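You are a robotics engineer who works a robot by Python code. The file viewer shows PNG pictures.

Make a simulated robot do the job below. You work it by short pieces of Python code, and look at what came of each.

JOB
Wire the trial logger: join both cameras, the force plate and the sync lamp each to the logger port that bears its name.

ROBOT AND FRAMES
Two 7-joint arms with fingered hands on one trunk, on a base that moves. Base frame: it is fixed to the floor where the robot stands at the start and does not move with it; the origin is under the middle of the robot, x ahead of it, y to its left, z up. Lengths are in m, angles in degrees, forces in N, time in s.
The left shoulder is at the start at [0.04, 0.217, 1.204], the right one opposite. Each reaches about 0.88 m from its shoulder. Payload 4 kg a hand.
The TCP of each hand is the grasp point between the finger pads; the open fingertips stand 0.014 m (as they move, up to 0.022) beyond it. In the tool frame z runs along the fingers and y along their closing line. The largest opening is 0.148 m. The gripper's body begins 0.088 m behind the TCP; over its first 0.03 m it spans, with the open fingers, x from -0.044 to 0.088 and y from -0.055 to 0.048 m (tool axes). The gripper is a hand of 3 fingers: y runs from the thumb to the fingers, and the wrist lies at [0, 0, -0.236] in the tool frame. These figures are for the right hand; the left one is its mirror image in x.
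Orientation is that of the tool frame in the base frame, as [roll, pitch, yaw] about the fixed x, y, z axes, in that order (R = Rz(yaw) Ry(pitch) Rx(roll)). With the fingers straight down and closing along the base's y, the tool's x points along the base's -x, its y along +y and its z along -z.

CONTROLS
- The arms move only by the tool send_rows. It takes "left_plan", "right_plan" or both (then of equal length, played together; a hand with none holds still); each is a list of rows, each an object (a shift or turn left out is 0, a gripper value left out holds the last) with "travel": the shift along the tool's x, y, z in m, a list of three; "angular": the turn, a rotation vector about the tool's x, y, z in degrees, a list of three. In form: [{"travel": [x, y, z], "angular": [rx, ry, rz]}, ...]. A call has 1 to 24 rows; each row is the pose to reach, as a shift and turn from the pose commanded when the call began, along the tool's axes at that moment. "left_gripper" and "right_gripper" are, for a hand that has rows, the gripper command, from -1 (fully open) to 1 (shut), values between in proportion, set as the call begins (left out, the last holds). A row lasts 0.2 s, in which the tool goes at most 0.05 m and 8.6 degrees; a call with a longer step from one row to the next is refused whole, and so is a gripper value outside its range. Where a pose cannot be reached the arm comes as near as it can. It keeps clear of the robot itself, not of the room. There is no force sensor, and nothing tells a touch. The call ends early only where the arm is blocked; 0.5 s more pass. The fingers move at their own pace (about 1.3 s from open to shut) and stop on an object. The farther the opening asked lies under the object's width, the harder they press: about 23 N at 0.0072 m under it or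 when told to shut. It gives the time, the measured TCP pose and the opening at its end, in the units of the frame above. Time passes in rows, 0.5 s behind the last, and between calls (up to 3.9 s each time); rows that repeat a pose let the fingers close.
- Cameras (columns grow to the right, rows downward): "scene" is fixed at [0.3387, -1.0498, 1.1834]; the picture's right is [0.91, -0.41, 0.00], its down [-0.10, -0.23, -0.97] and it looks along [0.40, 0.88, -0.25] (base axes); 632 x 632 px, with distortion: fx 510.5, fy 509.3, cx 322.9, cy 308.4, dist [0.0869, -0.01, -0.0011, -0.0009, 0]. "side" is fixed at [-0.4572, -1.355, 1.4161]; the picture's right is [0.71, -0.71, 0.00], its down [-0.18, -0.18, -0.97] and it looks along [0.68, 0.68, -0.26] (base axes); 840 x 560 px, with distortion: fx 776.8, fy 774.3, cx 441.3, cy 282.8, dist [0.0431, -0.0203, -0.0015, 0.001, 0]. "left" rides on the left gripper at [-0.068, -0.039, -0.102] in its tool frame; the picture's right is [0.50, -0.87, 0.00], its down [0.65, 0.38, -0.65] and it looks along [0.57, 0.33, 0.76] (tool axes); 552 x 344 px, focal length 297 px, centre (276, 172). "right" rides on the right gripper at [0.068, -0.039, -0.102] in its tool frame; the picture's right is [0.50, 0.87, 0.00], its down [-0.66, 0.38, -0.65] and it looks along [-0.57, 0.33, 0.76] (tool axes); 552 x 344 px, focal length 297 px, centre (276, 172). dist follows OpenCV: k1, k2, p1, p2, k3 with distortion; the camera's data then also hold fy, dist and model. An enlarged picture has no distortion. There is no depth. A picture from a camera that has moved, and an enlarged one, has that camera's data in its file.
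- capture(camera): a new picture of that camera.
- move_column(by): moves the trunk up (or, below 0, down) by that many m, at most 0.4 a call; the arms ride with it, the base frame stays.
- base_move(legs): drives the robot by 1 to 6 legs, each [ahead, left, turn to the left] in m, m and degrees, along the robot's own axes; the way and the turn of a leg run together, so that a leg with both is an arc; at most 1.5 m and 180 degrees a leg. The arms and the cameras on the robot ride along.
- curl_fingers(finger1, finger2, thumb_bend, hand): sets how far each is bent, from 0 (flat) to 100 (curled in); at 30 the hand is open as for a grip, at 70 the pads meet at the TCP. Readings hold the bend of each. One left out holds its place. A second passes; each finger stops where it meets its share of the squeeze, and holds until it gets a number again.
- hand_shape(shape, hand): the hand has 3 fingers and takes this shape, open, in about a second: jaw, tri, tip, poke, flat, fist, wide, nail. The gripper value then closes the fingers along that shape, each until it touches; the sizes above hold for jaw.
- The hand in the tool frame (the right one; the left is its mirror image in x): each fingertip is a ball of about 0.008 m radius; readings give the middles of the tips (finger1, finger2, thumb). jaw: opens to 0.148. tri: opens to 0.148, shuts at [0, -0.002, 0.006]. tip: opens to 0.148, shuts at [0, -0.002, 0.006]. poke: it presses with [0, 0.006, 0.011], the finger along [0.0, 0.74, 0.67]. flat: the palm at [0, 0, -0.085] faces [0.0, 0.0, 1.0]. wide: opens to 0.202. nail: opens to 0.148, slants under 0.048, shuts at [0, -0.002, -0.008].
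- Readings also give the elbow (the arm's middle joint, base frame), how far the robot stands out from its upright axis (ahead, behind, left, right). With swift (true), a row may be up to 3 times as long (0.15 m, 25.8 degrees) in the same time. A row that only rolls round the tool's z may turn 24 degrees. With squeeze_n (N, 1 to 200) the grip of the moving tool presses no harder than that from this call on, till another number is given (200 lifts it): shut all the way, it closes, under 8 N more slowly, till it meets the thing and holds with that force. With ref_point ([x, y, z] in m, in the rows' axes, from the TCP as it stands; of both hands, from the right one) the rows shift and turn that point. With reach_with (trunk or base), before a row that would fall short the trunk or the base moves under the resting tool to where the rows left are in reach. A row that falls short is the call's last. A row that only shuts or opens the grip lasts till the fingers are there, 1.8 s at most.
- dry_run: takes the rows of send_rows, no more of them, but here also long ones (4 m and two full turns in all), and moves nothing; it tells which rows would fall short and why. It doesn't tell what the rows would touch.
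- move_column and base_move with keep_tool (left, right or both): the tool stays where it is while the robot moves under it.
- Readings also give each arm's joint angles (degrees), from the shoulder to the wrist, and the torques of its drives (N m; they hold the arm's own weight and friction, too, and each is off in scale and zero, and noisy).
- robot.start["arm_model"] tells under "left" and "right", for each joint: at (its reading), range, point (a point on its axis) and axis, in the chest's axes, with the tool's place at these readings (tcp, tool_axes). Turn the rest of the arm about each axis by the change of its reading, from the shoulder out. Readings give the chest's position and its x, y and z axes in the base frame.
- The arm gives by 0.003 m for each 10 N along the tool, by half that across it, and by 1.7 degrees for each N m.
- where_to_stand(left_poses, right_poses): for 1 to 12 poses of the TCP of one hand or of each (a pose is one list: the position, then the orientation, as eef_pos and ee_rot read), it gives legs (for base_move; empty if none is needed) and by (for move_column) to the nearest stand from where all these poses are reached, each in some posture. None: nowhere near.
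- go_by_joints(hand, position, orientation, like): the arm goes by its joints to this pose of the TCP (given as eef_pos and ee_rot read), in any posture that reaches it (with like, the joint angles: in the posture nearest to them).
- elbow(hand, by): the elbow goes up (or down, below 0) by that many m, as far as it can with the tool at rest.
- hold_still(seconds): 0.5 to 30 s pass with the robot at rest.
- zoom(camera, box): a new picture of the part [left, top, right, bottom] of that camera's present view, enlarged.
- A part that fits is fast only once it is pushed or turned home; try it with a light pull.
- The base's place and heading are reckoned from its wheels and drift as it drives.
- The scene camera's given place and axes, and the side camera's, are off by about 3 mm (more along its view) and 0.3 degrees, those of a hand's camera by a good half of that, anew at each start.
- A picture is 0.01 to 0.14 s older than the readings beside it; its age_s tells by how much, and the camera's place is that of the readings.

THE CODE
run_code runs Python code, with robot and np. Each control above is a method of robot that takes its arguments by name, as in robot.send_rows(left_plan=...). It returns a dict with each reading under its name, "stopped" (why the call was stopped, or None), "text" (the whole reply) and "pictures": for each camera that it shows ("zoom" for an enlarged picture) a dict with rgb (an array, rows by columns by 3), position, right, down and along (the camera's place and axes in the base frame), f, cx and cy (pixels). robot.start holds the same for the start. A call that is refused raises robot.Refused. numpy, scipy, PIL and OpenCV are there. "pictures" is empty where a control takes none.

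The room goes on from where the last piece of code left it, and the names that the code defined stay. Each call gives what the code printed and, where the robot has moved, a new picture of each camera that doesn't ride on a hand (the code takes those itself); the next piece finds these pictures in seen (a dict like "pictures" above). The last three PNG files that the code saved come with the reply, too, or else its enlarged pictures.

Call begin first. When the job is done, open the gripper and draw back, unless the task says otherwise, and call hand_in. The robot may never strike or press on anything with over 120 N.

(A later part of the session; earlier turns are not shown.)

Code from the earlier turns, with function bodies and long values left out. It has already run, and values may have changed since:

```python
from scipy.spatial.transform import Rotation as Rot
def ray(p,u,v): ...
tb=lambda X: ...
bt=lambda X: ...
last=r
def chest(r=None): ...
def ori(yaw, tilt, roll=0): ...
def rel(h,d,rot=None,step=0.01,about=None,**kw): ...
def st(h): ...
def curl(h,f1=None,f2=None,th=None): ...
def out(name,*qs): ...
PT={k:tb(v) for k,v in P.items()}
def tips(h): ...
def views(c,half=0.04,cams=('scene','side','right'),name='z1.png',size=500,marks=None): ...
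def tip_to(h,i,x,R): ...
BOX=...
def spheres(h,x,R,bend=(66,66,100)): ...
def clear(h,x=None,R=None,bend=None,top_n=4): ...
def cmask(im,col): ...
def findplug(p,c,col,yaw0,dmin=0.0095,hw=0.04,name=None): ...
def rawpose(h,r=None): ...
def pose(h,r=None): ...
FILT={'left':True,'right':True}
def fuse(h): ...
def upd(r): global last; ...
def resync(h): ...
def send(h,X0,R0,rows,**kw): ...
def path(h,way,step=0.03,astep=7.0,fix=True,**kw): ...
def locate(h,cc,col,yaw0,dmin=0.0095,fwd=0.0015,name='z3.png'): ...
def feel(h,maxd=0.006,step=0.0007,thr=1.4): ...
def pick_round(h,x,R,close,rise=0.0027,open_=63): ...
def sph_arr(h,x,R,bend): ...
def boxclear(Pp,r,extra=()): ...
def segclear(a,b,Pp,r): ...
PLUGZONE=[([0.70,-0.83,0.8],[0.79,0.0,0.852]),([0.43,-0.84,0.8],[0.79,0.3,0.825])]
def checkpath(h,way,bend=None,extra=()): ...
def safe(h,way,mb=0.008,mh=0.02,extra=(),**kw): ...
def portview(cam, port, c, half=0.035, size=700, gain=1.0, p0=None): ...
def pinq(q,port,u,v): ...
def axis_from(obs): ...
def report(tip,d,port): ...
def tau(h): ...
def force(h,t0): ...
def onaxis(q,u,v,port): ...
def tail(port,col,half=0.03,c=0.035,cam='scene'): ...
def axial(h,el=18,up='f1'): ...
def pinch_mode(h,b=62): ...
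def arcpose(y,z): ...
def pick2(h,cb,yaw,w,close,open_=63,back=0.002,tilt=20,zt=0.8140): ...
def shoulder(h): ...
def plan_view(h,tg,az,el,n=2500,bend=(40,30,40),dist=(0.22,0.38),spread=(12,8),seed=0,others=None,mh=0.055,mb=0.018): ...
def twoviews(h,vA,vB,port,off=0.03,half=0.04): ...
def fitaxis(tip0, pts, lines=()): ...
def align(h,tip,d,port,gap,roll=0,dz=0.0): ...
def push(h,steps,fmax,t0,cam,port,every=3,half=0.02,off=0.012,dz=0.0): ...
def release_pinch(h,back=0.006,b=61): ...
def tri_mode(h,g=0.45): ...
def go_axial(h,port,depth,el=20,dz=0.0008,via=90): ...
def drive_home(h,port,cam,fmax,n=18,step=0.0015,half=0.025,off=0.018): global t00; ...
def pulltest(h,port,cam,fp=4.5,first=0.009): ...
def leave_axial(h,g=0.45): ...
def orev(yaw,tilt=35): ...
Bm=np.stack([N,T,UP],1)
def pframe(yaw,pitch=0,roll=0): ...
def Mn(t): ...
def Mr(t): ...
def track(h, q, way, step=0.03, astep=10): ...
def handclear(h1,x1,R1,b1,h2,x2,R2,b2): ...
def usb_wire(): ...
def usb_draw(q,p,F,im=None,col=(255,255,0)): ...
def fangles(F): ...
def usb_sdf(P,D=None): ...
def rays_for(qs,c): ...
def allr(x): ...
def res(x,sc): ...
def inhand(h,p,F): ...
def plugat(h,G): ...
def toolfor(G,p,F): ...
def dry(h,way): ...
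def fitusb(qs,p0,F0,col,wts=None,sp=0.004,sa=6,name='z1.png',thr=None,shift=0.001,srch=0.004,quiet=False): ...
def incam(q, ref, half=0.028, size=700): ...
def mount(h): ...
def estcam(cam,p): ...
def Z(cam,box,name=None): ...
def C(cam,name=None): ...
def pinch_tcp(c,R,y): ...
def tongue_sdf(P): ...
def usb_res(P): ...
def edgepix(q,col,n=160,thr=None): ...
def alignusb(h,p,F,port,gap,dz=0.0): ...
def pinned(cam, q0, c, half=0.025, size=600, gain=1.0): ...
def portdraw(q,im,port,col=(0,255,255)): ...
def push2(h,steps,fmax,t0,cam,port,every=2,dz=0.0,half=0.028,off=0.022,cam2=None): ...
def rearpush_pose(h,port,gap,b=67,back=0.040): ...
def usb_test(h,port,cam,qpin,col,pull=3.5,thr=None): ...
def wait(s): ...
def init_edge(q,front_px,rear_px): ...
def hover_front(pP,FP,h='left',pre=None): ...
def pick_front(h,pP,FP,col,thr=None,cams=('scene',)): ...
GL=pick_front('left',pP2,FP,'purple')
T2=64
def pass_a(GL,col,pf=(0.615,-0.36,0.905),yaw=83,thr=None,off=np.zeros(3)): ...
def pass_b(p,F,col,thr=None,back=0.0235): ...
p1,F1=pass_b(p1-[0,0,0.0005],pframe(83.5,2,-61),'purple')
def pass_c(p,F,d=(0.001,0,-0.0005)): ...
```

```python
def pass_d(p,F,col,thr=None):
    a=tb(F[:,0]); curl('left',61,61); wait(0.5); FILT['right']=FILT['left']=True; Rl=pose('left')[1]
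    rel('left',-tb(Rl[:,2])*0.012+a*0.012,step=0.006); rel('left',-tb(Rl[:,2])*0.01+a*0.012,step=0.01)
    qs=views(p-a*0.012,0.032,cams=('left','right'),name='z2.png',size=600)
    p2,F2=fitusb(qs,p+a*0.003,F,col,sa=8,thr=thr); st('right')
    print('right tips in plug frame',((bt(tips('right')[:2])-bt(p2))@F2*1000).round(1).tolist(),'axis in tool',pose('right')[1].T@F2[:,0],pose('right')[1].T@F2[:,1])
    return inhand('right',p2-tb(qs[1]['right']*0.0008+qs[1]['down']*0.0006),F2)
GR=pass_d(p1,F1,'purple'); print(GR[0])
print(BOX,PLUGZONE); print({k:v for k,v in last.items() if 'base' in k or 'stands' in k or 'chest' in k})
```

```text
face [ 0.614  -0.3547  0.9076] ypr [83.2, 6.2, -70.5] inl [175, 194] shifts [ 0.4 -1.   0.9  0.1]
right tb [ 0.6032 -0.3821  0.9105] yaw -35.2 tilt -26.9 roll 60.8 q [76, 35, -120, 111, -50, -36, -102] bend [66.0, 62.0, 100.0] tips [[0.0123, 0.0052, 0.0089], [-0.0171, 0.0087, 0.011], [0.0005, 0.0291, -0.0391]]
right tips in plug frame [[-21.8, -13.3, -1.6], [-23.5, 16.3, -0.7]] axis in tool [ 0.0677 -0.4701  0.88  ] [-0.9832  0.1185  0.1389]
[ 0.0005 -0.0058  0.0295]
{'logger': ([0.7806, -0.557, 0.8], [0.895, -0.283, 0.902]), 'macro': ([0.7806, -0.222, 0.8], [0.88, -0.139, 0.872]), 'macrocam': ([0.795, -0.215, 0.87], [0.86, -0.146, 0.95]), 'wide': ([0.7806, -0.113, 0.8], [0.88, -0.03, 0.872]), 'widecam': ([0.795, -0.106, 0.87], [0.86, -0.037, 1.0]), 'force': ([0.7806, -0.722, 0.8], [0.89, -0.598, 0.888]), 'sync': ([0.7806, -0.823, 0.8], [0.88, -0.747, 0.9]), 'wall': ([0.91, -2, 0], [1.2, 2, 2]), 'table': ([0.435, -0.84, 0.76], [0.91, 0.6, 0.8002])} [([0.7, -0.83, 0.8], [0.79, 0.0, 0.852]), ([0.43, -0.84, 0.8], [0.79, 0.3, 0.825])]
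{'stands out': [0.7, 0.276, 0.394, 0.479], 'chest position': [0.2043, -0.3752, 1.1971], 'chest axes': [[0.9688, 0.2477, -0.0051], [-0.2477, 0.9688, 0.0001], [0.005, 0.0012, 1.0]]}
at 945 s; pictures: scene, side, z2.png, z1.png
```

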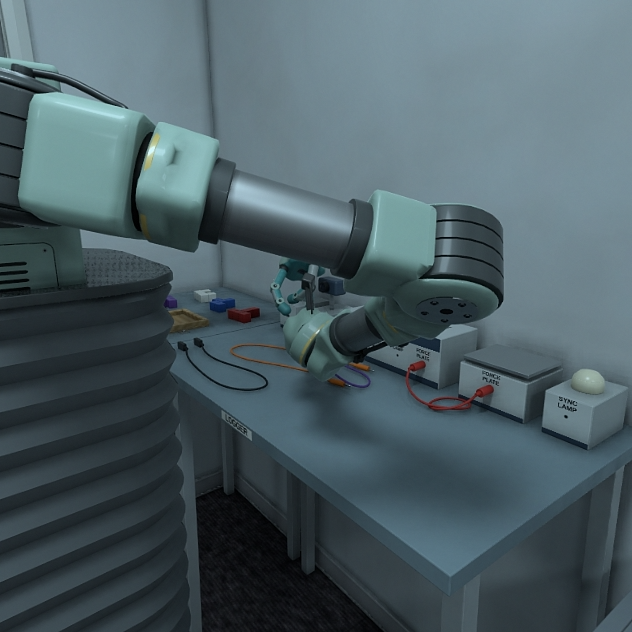

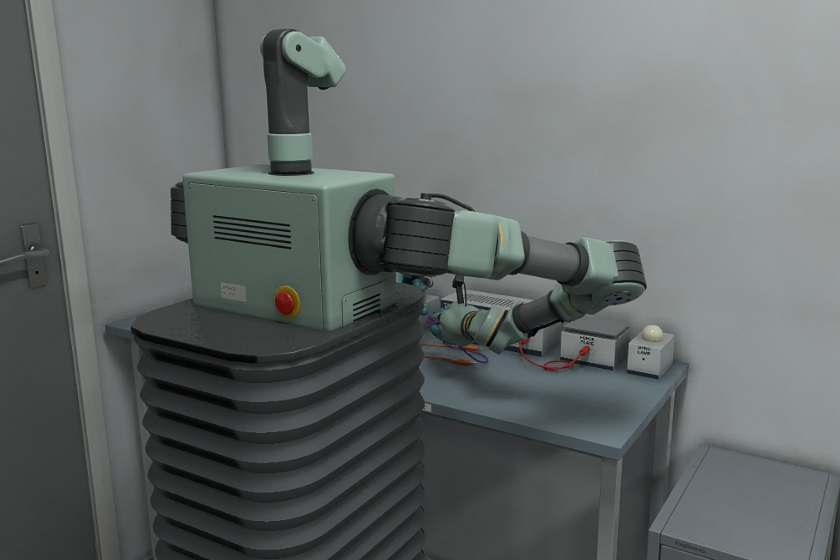

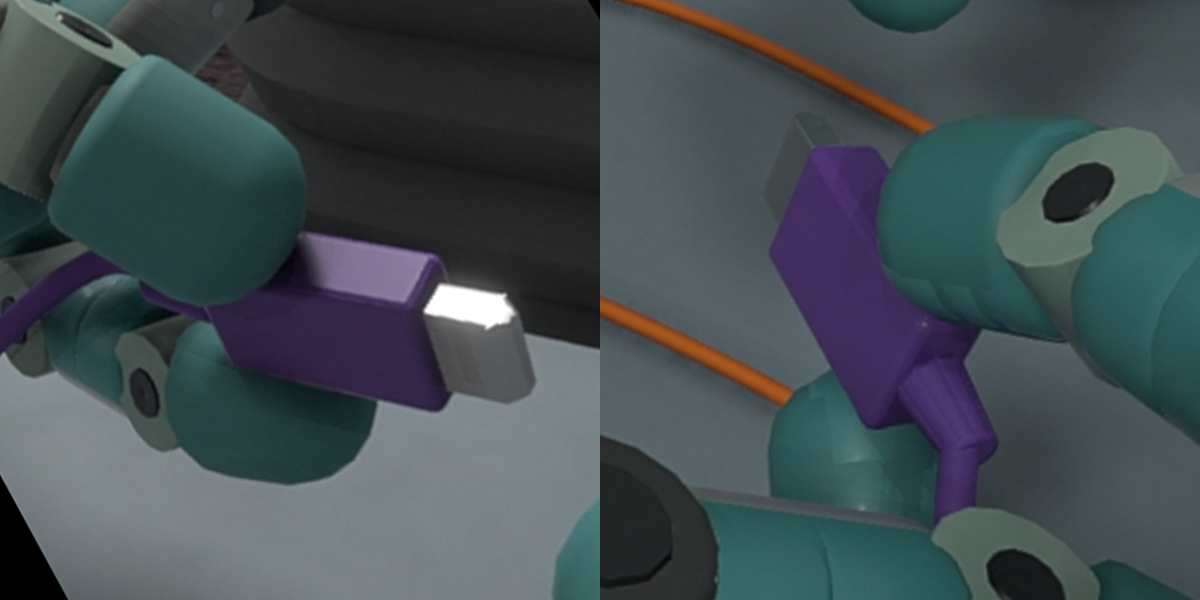

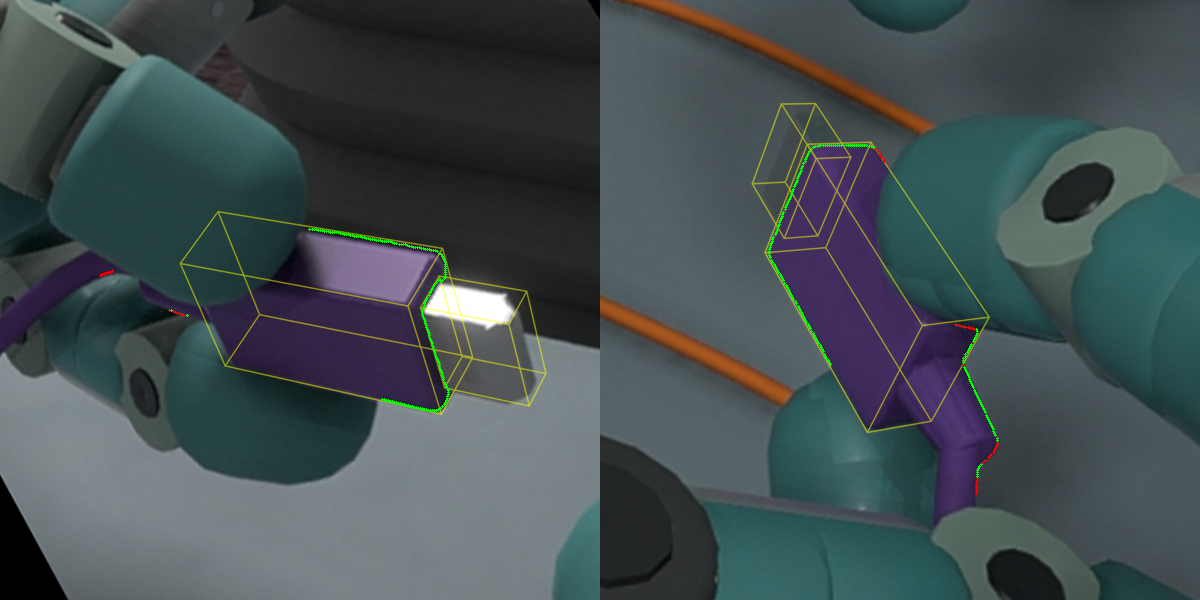

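```python
PLUGZONE.append(([0.43,0.0,0.8],[0.91,0.7,0.84]))
xl=tb(pose('left')[0])
safe('left',[(xl+[0,0.04,0.04],pose('left')[1]),([0.58,-0.14,1.02],ori(105,-15))],mh=0.01)
xa,Ra=toolfor(GR,[0.655,-0.35,0.91],pframe(40,0,-25)); xb,Rb=toolfor(GR,[0.68,-0.35,0.905],pframe(5,0,0))
safe('right',[(xa,Ra),(xb,Rb)],step=0.015,astep=5); e=tb(np.array(last['right_elbow'])); print(e)
if e[2]<1.11: upd(robot.elbow(hand='right',by=1.14-e[2]))
st('right'); curl('left',40,30,40)
before={h_:(pose(h_),rawpose(h_)) for h_ in('left','right')}; ch0=chest()
r=robot.base_move(legs=[[0,0.144,0]]); print(r['text'][:900]); last=r
for h_ in('left','right'): resync(h_); st(h_); print(tb(rawpose(h_)[0]-before[h_][1][0]))
```

```text
[ 0.4413 -0.6873  0.9957]
right tb [ 0.6519 -0.3569  0.9133] yaw 170.8 tilt -60.9 roll -9.9 q [83, 8, -118, 112, 40, -101, -24] bend [66.0, 62.0, 100.0] tips [[0.0114, 0.0037, 0.0088], [-0.0165, 0.0082, 0.0109], [0.0005, 0.0291, -0.0391]]
time: 959.3
left_eef_pos: [0.5572, 0.1488, 1.0187]
left_ee_rot: [-164.8, -0.1, -150.5]
left_grip_width: 0.0946
left_shape: fingers
left_bend: [40.0, 30.0, 40.0]
left_fingertips: [[-0.0547, 0.031, 0.0065], [0.071, 0.0411, 0.0056], [0.0002, -0.0628, 0.0059]]
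left_joint angles: [105.2, 58.8, -101.2, 106.7, -101.9, 90.8, -55.7]
left_joint torques: [16.72, -4.17, 9.27, -0.55, -0.03, -0.15, -0.06]
left_elbow: [0.2741, 0.3245, 1.2478]
right_eef_pos: [0.6807, -0.0455, 0.9128]
right_ee_rot: [-117.9, 10.0, -66.7]
right_grip_width: 0.0397
right_shape: fingers
right_bend: [66.0, 62.0, 100.0]
right_fingertips: [[0.0114, 0.0037, 0.0088], [-0.0165, 0.0082, 0.0109], [0.0005, 0.0291, -0.0391]]
right_joint angles: [83.4, 8.4, -117.8, 112.4, 40.0, -101.2, -23.9]
right_joint torques: [17.47, 1.35, 5.07, 1.45, -0.79, -0.33, -0.02]
right_elbow: [0.6106, -0.3736, 1.1433]
trunk travel left (down, up): [-0.369, 
left tb [0.5767 0.0086 1.0187] yaw 105.4 tilt -15.2 roll 0.1 q [105, 59, -101, 107, -102, 91, -56] bend [40.0, 30.0, 40.0] tips [[-0.0547, 0.031, 0.0065], [0.071, 0.0411, 0.0056], [0.0002, -0.0628, 0.0059]]
[-0.0037  0.1486 -0.0017]
right tb [ 0.6491 -0.21    0.9128] yaw 171.0 tilt -60.5 roll -10.0 q [83, 8, -118, 112, 40, -101, -24] bend [66.0, 62.0, 100.0] tips [[0.0114, 0.0037, 0.0088], [-0.0165, 0.0082, 0.0109], [0.0005, 0.0291, -0.0391]]
[-0.003   0.1474 -0.0004]
at 959 s; pictures: scene, side
```

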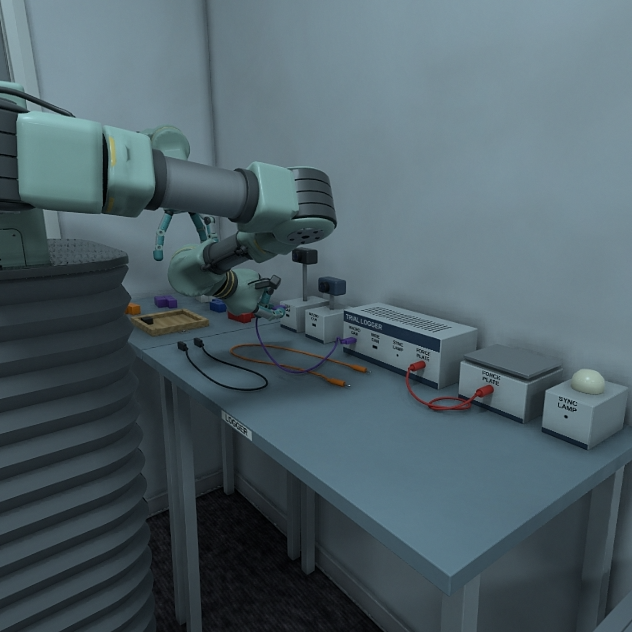

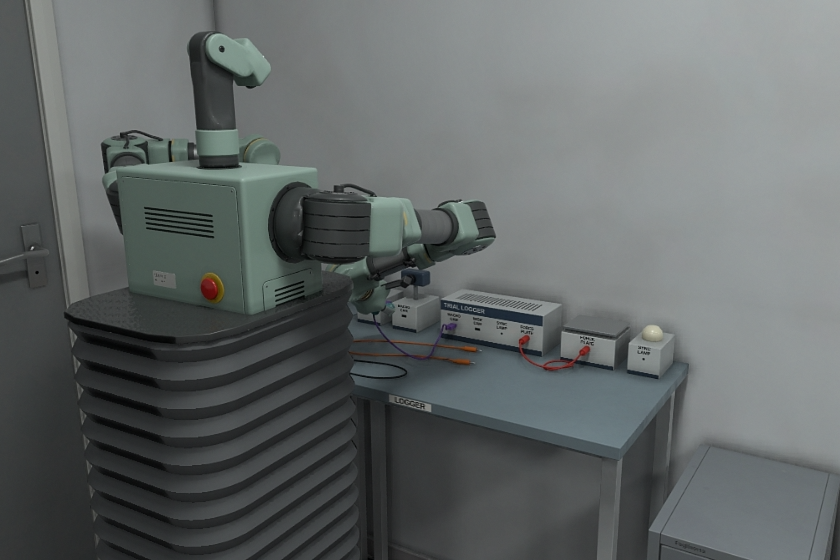

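```python
port='macro_dev'; pt=PT[port]
for pn in('macro_dev','wide_dev','L_wide'):
    for cm in('right','left'):
        try: print(pn,end=' '); portview(cm,pn,PT[pn],0.02,200)
        except Exception as e: print('x')
xb,Rb=toolfor(GR,pt+[-0.06,0,0.03],pframe(0,0,0)); xc,Rc=toolfor(GR,pt+[-0.030,0,0],pframe(0,0,0))
safe('right',[(xb,Rb),(xc,Rc)],step=0.012); st('right'); print(tb(np.array(last['right_elbow'])))
tg=[pt,pt-[0.02,0,0],pt-[0.035,0,0]]
vA=plan_view('left',tg,-75,-20); vB=plan_view('left',tg,-60,-55)
portview('right',port,pt-[0.025,0,0],0.04,600);
```

```text
macro_dev right port seen 13.5 5.8 shift mm [ 0.3087 -0.8459 -0.3238]
macro_dev left port not found
wide_dev right port seen 13.4 5.8 shift mm [ 0.7197 -0.967  -0.6295]
wide_dev left port not found
L_wide right port not found
L_wide left port not found
right tb [ 0.7219 -0.1842  0.8493] yaw 165.7 tilt -61.2 roll -9.7 q [77, 0, -120, 85, 34, -86, -28] bend [66.0, 62.0, 100.0] tips [[0.0114, 0.0037, 0.0088], [-0.0165, 0.0082, 0.0109], [0.0005, 0.0291, -0.0391]]
[ 0.4934 -0.4523  1.0984]
view [-76.821, -19.817, 0.297, 34.856, 0.019, 0.102, 0.029, 0.014] [ 0.7303 -0.0272  0.9019] -135 [ 80.  41. -91.  60. -82.  74.  33.]
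view [-59.64, -55.287, 0.268, 7.62, 0.021, 0.059, 0.036, 0.017] [ 0.7342 -0.1259  0.9698] -118 [  93.   22.  -95.   63. -113.   97.   74.]
right port seen 13.3 5.8 shift mm [-0.7747 -0.3592 -1.698 ]
at 963 s; pictures: scene, side, 1663_zoom.png, 1665_zoom.png, 1669_zoom.png
```

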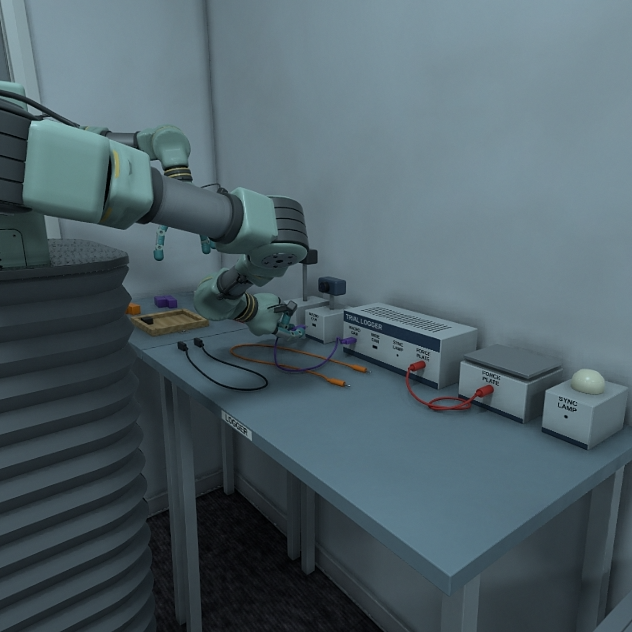

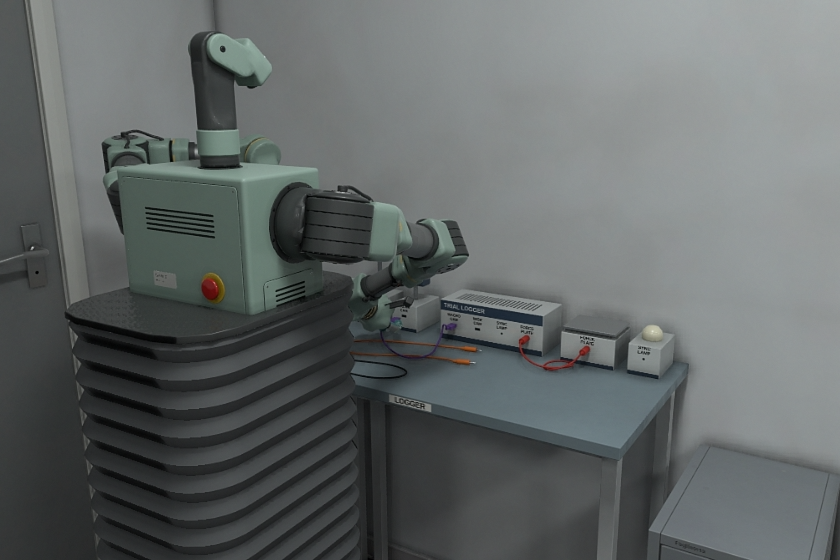

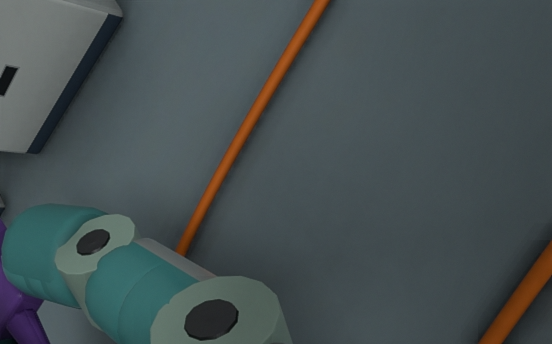

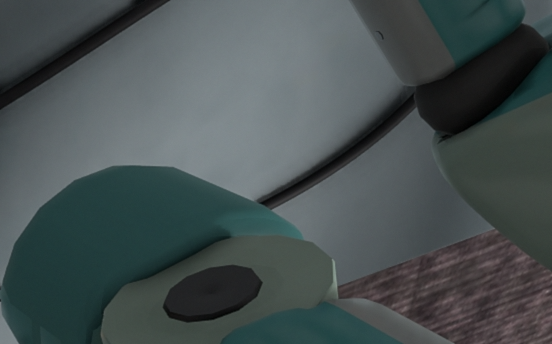

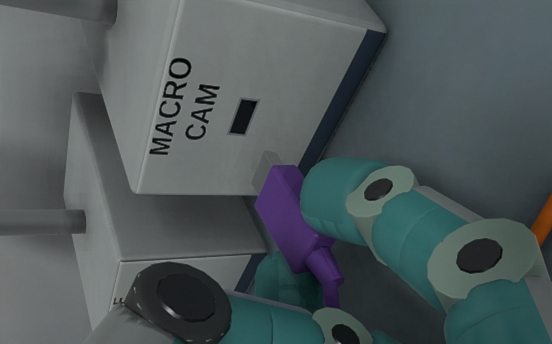

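```python
def survey_usb(port,col,vA,vB,off,thr=None,via=None):
    pt=PT[port]
    safe('left',[(np.array([0.66,-0.16,1.03])+off,ori(180,0)),vB[:2]]); qb=portview('left',port,pt-[0.028,0,0],0.038,600)
    safe('left',[(vA[0]+[-0.03,0.0,0.07],vA[1]),vA[:2]]); qa=portview('left',port,pt-[0.028,0,0],0.038,600)
    qr=portview('right',port,pt-[0.028,0,0],0.04,600); qsn=portview('scene',port,pt-[0.028,0,0],0.038,600,gain=1.4)
    pp,FF=plugat('right',GR); out('z2.png',qa,qb,qsn)
    p3,F3=fitusb([qa,qb,qr],pp,FF,col,shift=0.0005,thr=thr); print((p3-pt)*1000); return p3,F3,qa,qsn
OFF=np.array([0,0.147,0])
p3,F3,qa,qsn=survey_usb(port,'purple',vA,vB,OFF)
```

```text
left port seen 13.3 5.6 shift mm [-0.112  -1.7502  0.9705]
left port not found
right port seen 13.4 5.8 shift mm [ 0.03   -1.1579 -1.3132]
scene port seen 13.4 5.9 shift mm [-0.012   0.0025 -0.0182]
face [ 0.7514 -0.1799  0.8409] ypr [1.4, 4.3, -1.2] inl [65, 216, 137] shifts [ 0.9 -1.2 -0.5  0.4  0.1  0.3]
[-29.2824   0.8017   0.7047]
at 971 s; pictures: scene, side, z2.png, z1.png
```

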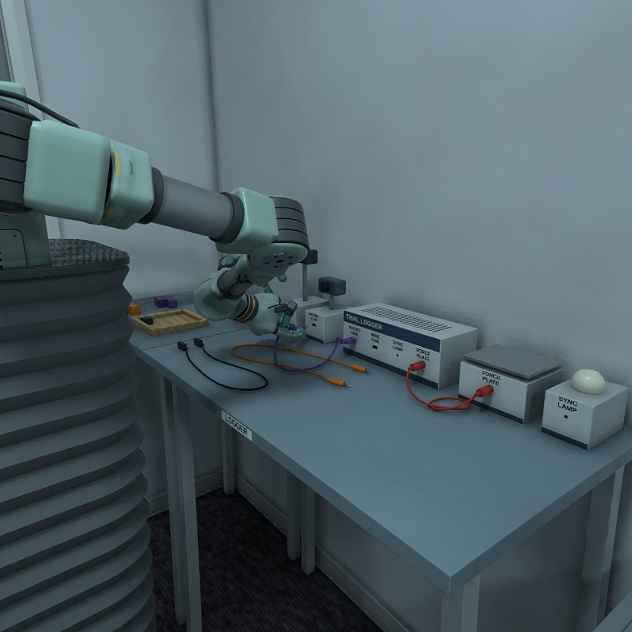

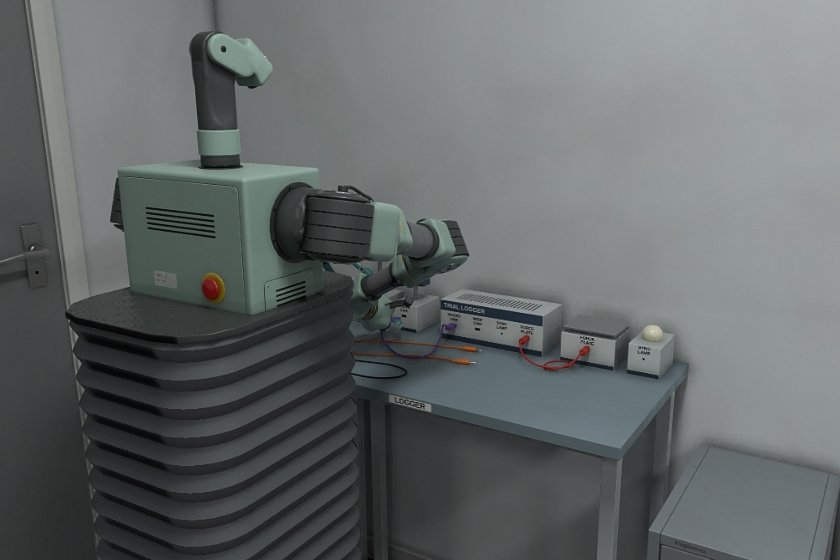

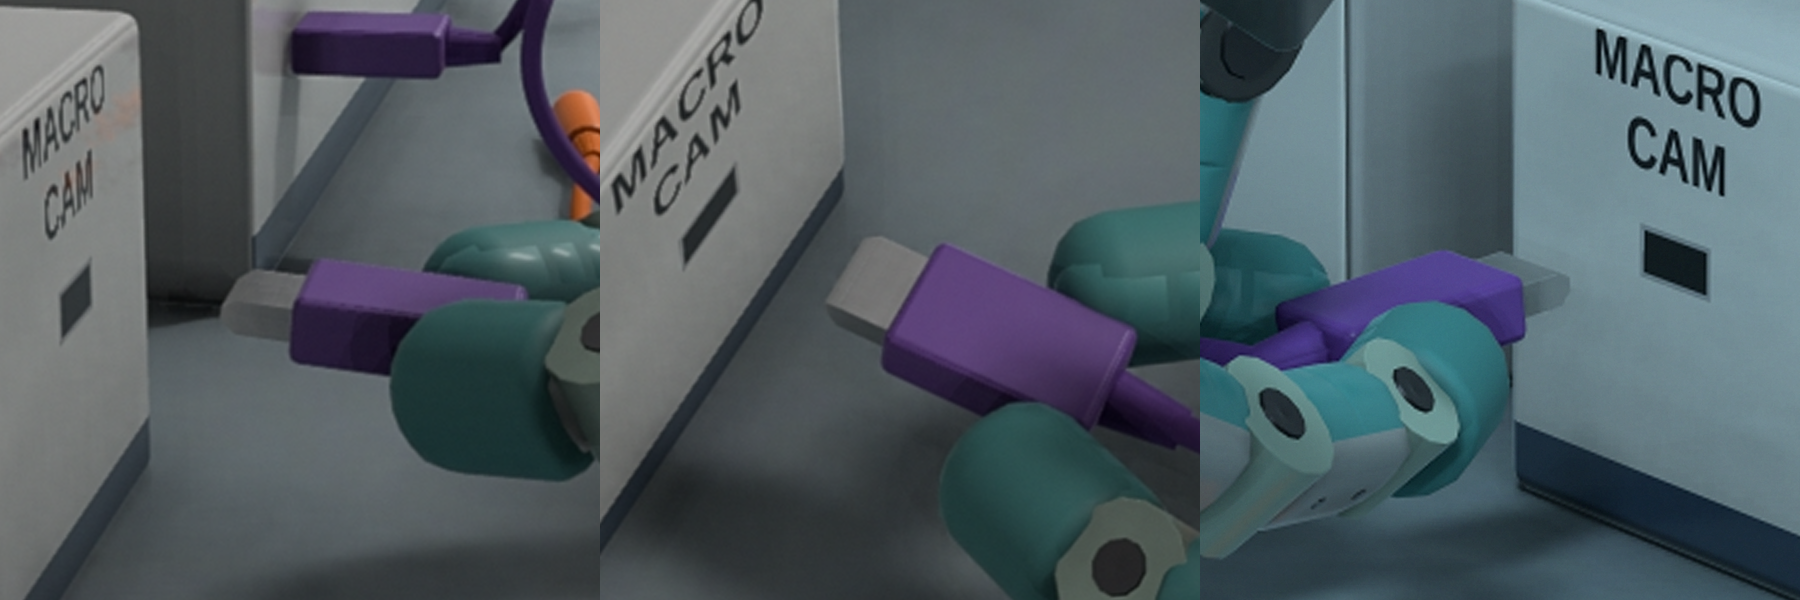

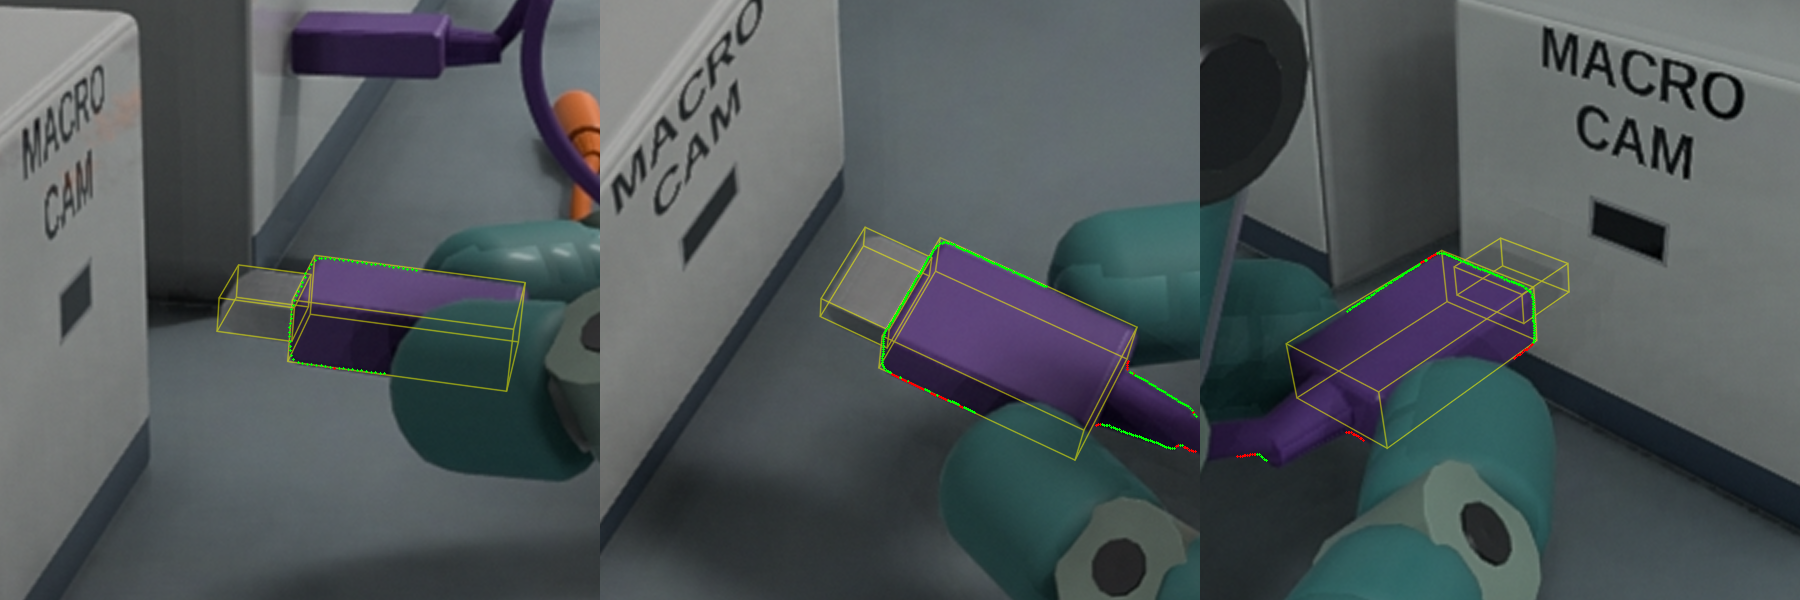

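```python
def pinraw(q,port,u,v):
    o,d=ray(q,u,v); X=bt(PT[port]); sh=X-(o+d*((X-o)@d)); q=dict(q); q['position']=q['position']+sh; p=dict(q['raw']); p['position']=p['position']+sh; q['raw']=p; print('pin shift',tb(sh)*1000); return q
qa=pinraw(qa,port,76,300)
def at_mouth(p3,F3,port,col,qa,qsn,gap=0.012,thr=None,use=(0,1,2)):
    pt=PT[port]; alignusb('right',p3,F3,port,gap,dz=0.0004); c=pt-[0.012,0,0]
    qq=[pinned('left',qa,c),pinned('scene',qsn,c,gain=1.4),portview('right',port,c,0.028,600)]; out('z2.png',*[portdraw(q,q['rgb'].copy(),port) for q in qq])
    p4,F4=fitusb([qq[i] for i in use],pt-[gap,0,0],Bm,col,shift=0.0003,srch=0.0024,thr=[thr[i] for i in use] if thr else None); print((p4-pt)*1000,'tips',((tips('right')[:2]-p4)*1000).round(1).tolist()); return p4,F4
p4,F4=at_mouth(p3,F3,port,'purple',qa,qsn,0.013)
```

```text
pin shift [-1.2413 -1.0408  1.7298]
right port seen 13.4 5.7 shift mm [-0.5432 -0.3859 -1.1238]
face [ 0.7669 -0.1803  0.8416] ypr [1.1, 0.9, -0.1] inl [260, 246, 188] shifts [ 0.5  0.1 -0.  -0.2  0.2 -0.2]
[-13.798    0.3873   1.4818] tips [[-21.9, -12.6, -0.8], [-23.3, 15.7, -0.2]]
at 972 s; pictures: scene, side, z2.png, z1.png
```

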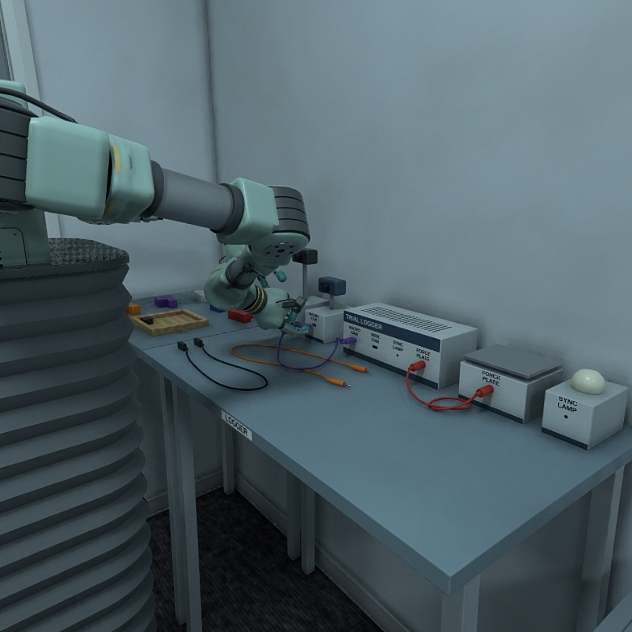

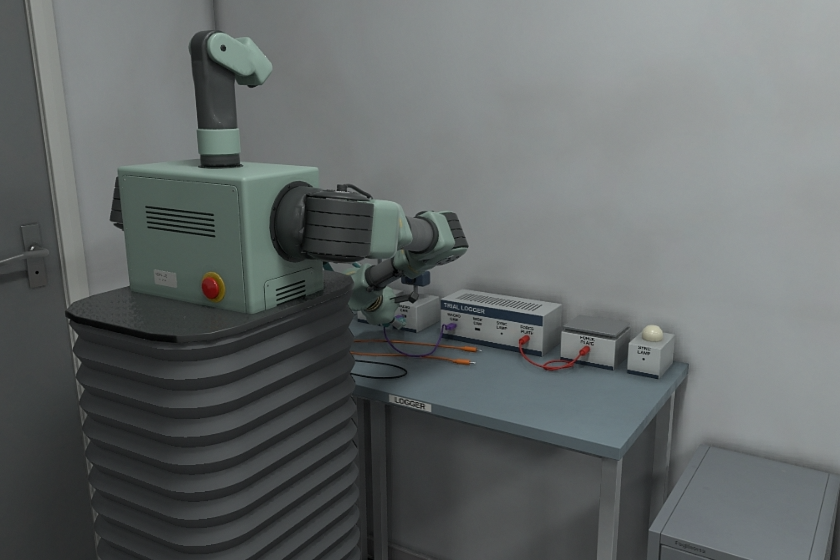

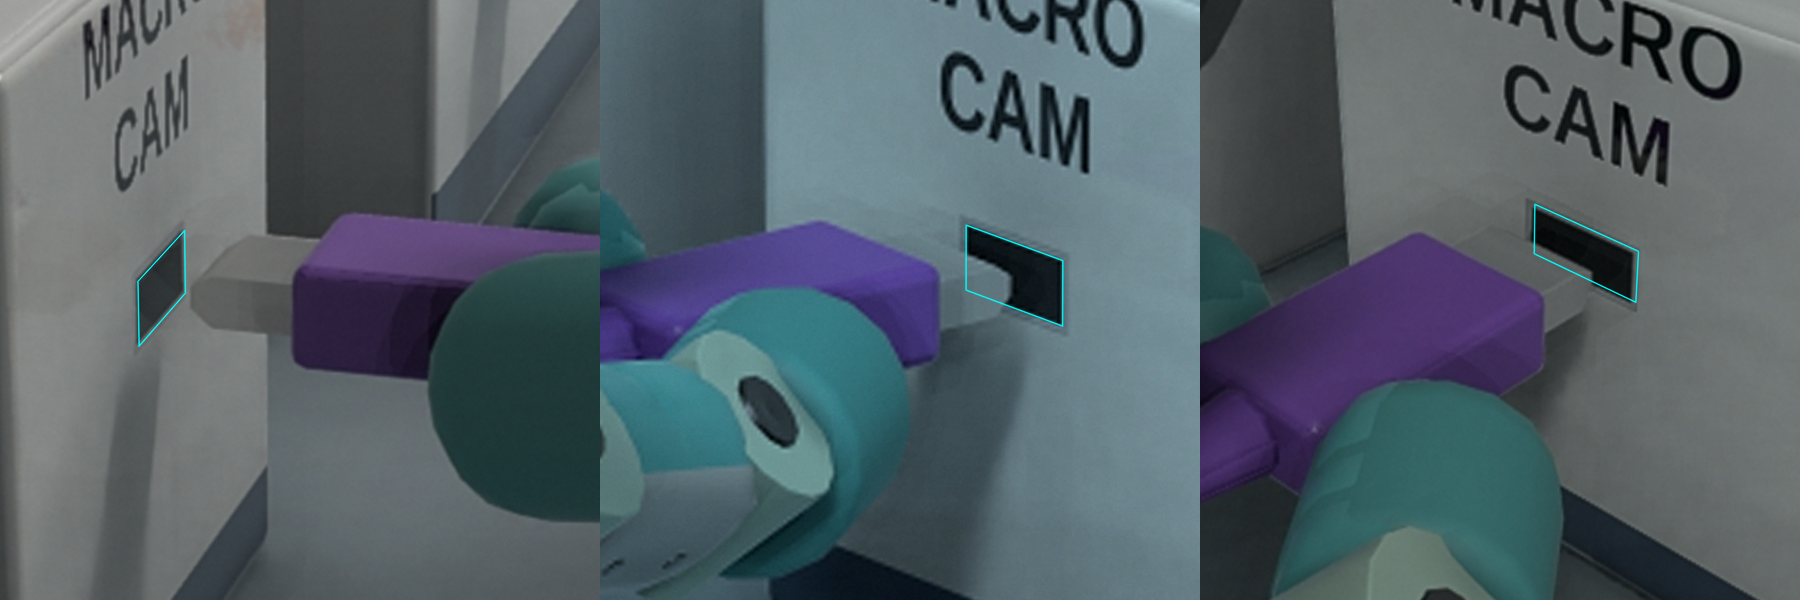

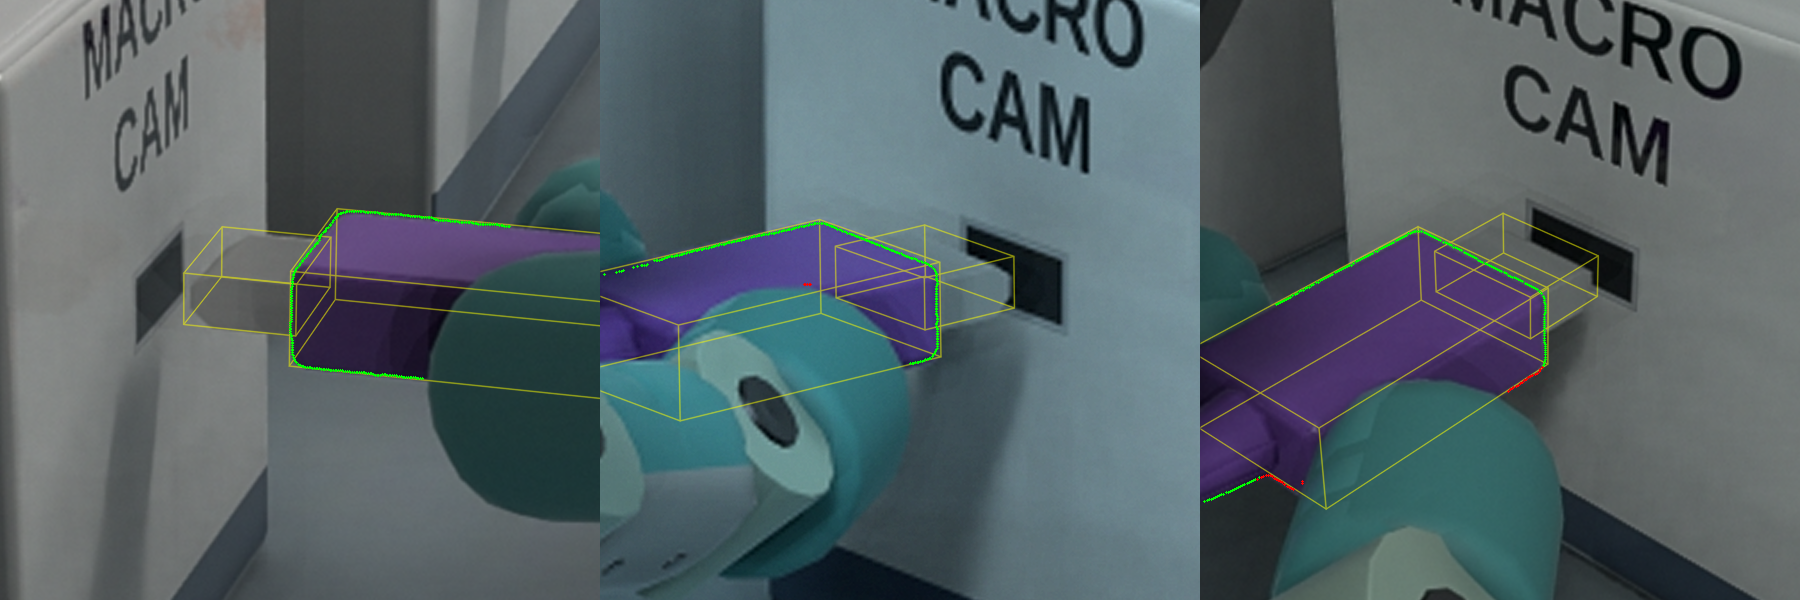

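```python
alignusb('right',p4,F4,port,0.0105,dz=0.0003); t0=tau('right')
push2('right',[0.0013]*8,9,t0,'left',port,cam2='right',every=2,dz=0.00012,half=0.022,off=0.014)
```

```text
0 [-0.7 -0.1 -0.5] [[-31.4, -0.0], [-32.2, 0.6], [-85.5, 6.3]] 0.7428 0.7438
1 [-1.5 -0.7 -0.6] [[-30.1, 0.1], [-30.9, 0.7], [-84.2, 6.4]] 0.7443 0.7451
2 [-0.1  0.7 -2.1] [[-28.8, 0.2], [-29.6, 0.8], [-82.9, 6.5]] 0.7452 0.7464
3 [-4.9 -1.5  0.8] [[-27.5, 0.3], [-28.3, 0.9], [-81.6, 6.6]] 0.7454 0.7477
4 [-5.6 -1.2 -0.1] [[-26.2, 0.5], [-27.0, 1.0], [-80.3, 6.8]] 0.7467 0.749
5 [-4.9 -0.8 -0.7] [[-24.9, 0.6], [-26.2, 0.1], [-79.0, 6.9]] 0.747 0.7503
6 [-7.9 -1.2  0.3] [[-24.1, -0.0], [-24.9, 0.2], [-77.7, 7.0]] 0.7495 0.7516
7 [-8.8 -1.1  0.5] [[-22.8, 0.1], [-23.6, 0.3], [-76.4, 7.1]] 0.7498 0.7529
at 977 s; pictures: scene, side, z1.png
```

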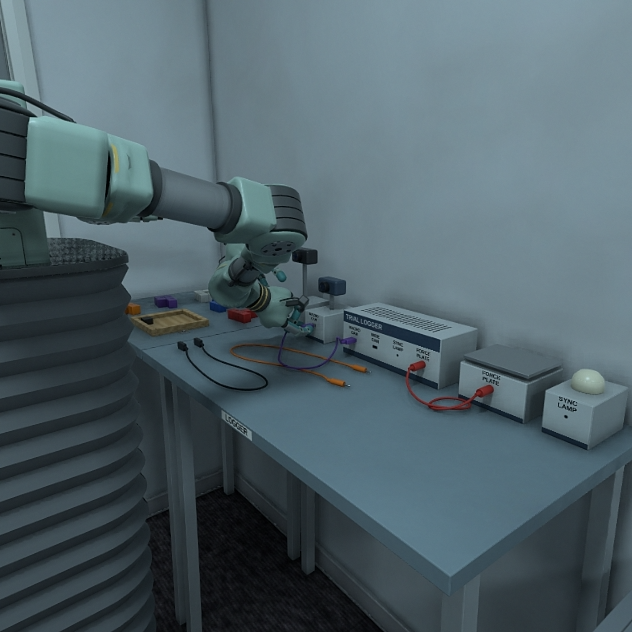

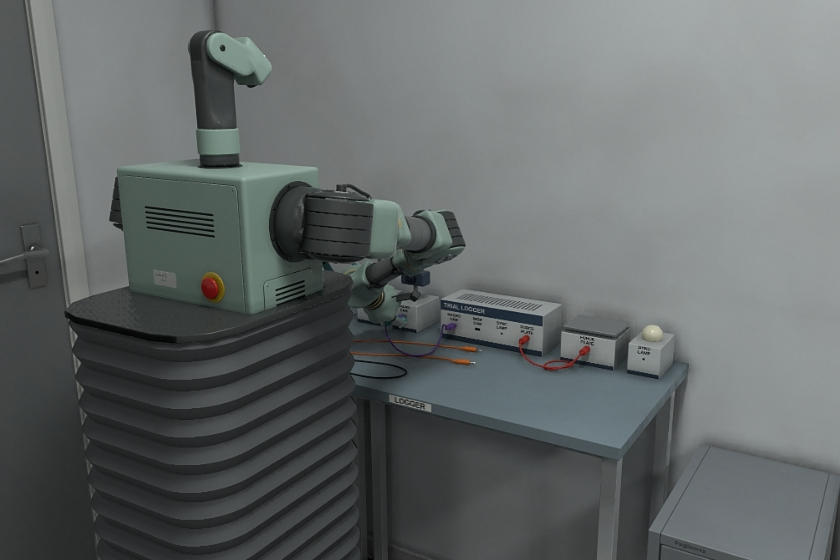

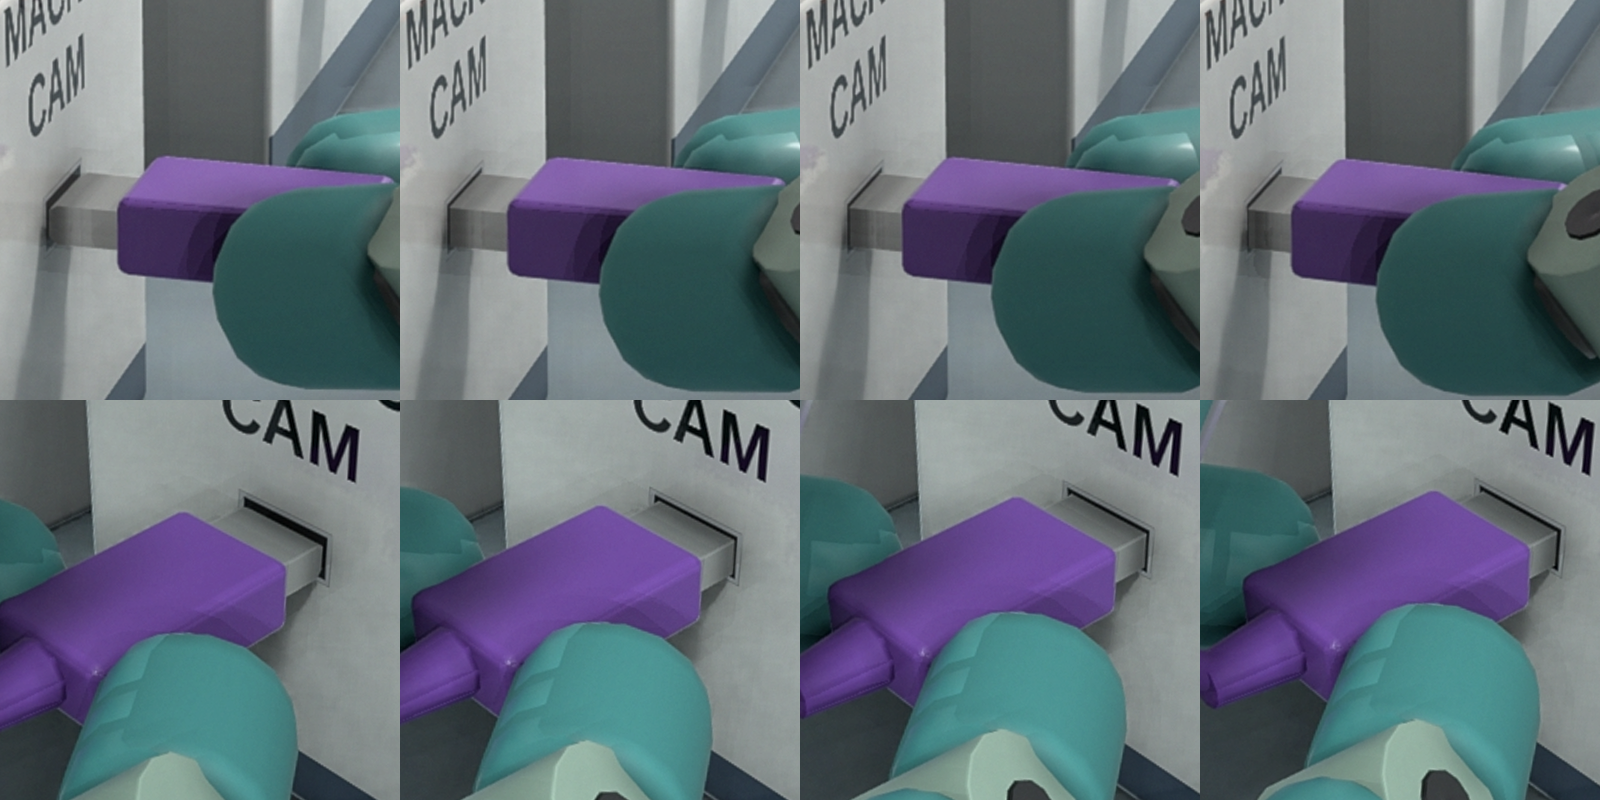

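```python
push2('right',[0.0013]*4,12,t0,'left',port,cam2='right',every=1,dz=0.00015,half=0.022,off=0.014)
```

```text
0 [-8.5 -0.6 -0.2] [[-21.5, 0.2], [-22.3, 0.5], [-75.1, 7.3]] 0.7507 0.7542
1 [-2.6 -0.  -1.1] [[-20.1, 1.5], [-20.6, 0.7], [-73.8, 7.4]] 0.7538 0.7555
2 [-6.7 -1.3  0.2] [[-20.7, 0.8], [-19.3, 0.9], [-72.5, 7.6]] 0.7541 0.7568
3 [-6.8 -1.   0.3] [[-19.4, 0.9], [-18.0, 1.0], [-71.2, 7.7]] 0.7543 0.7581
at 979 s; pictures: scene, side, z1.png
```

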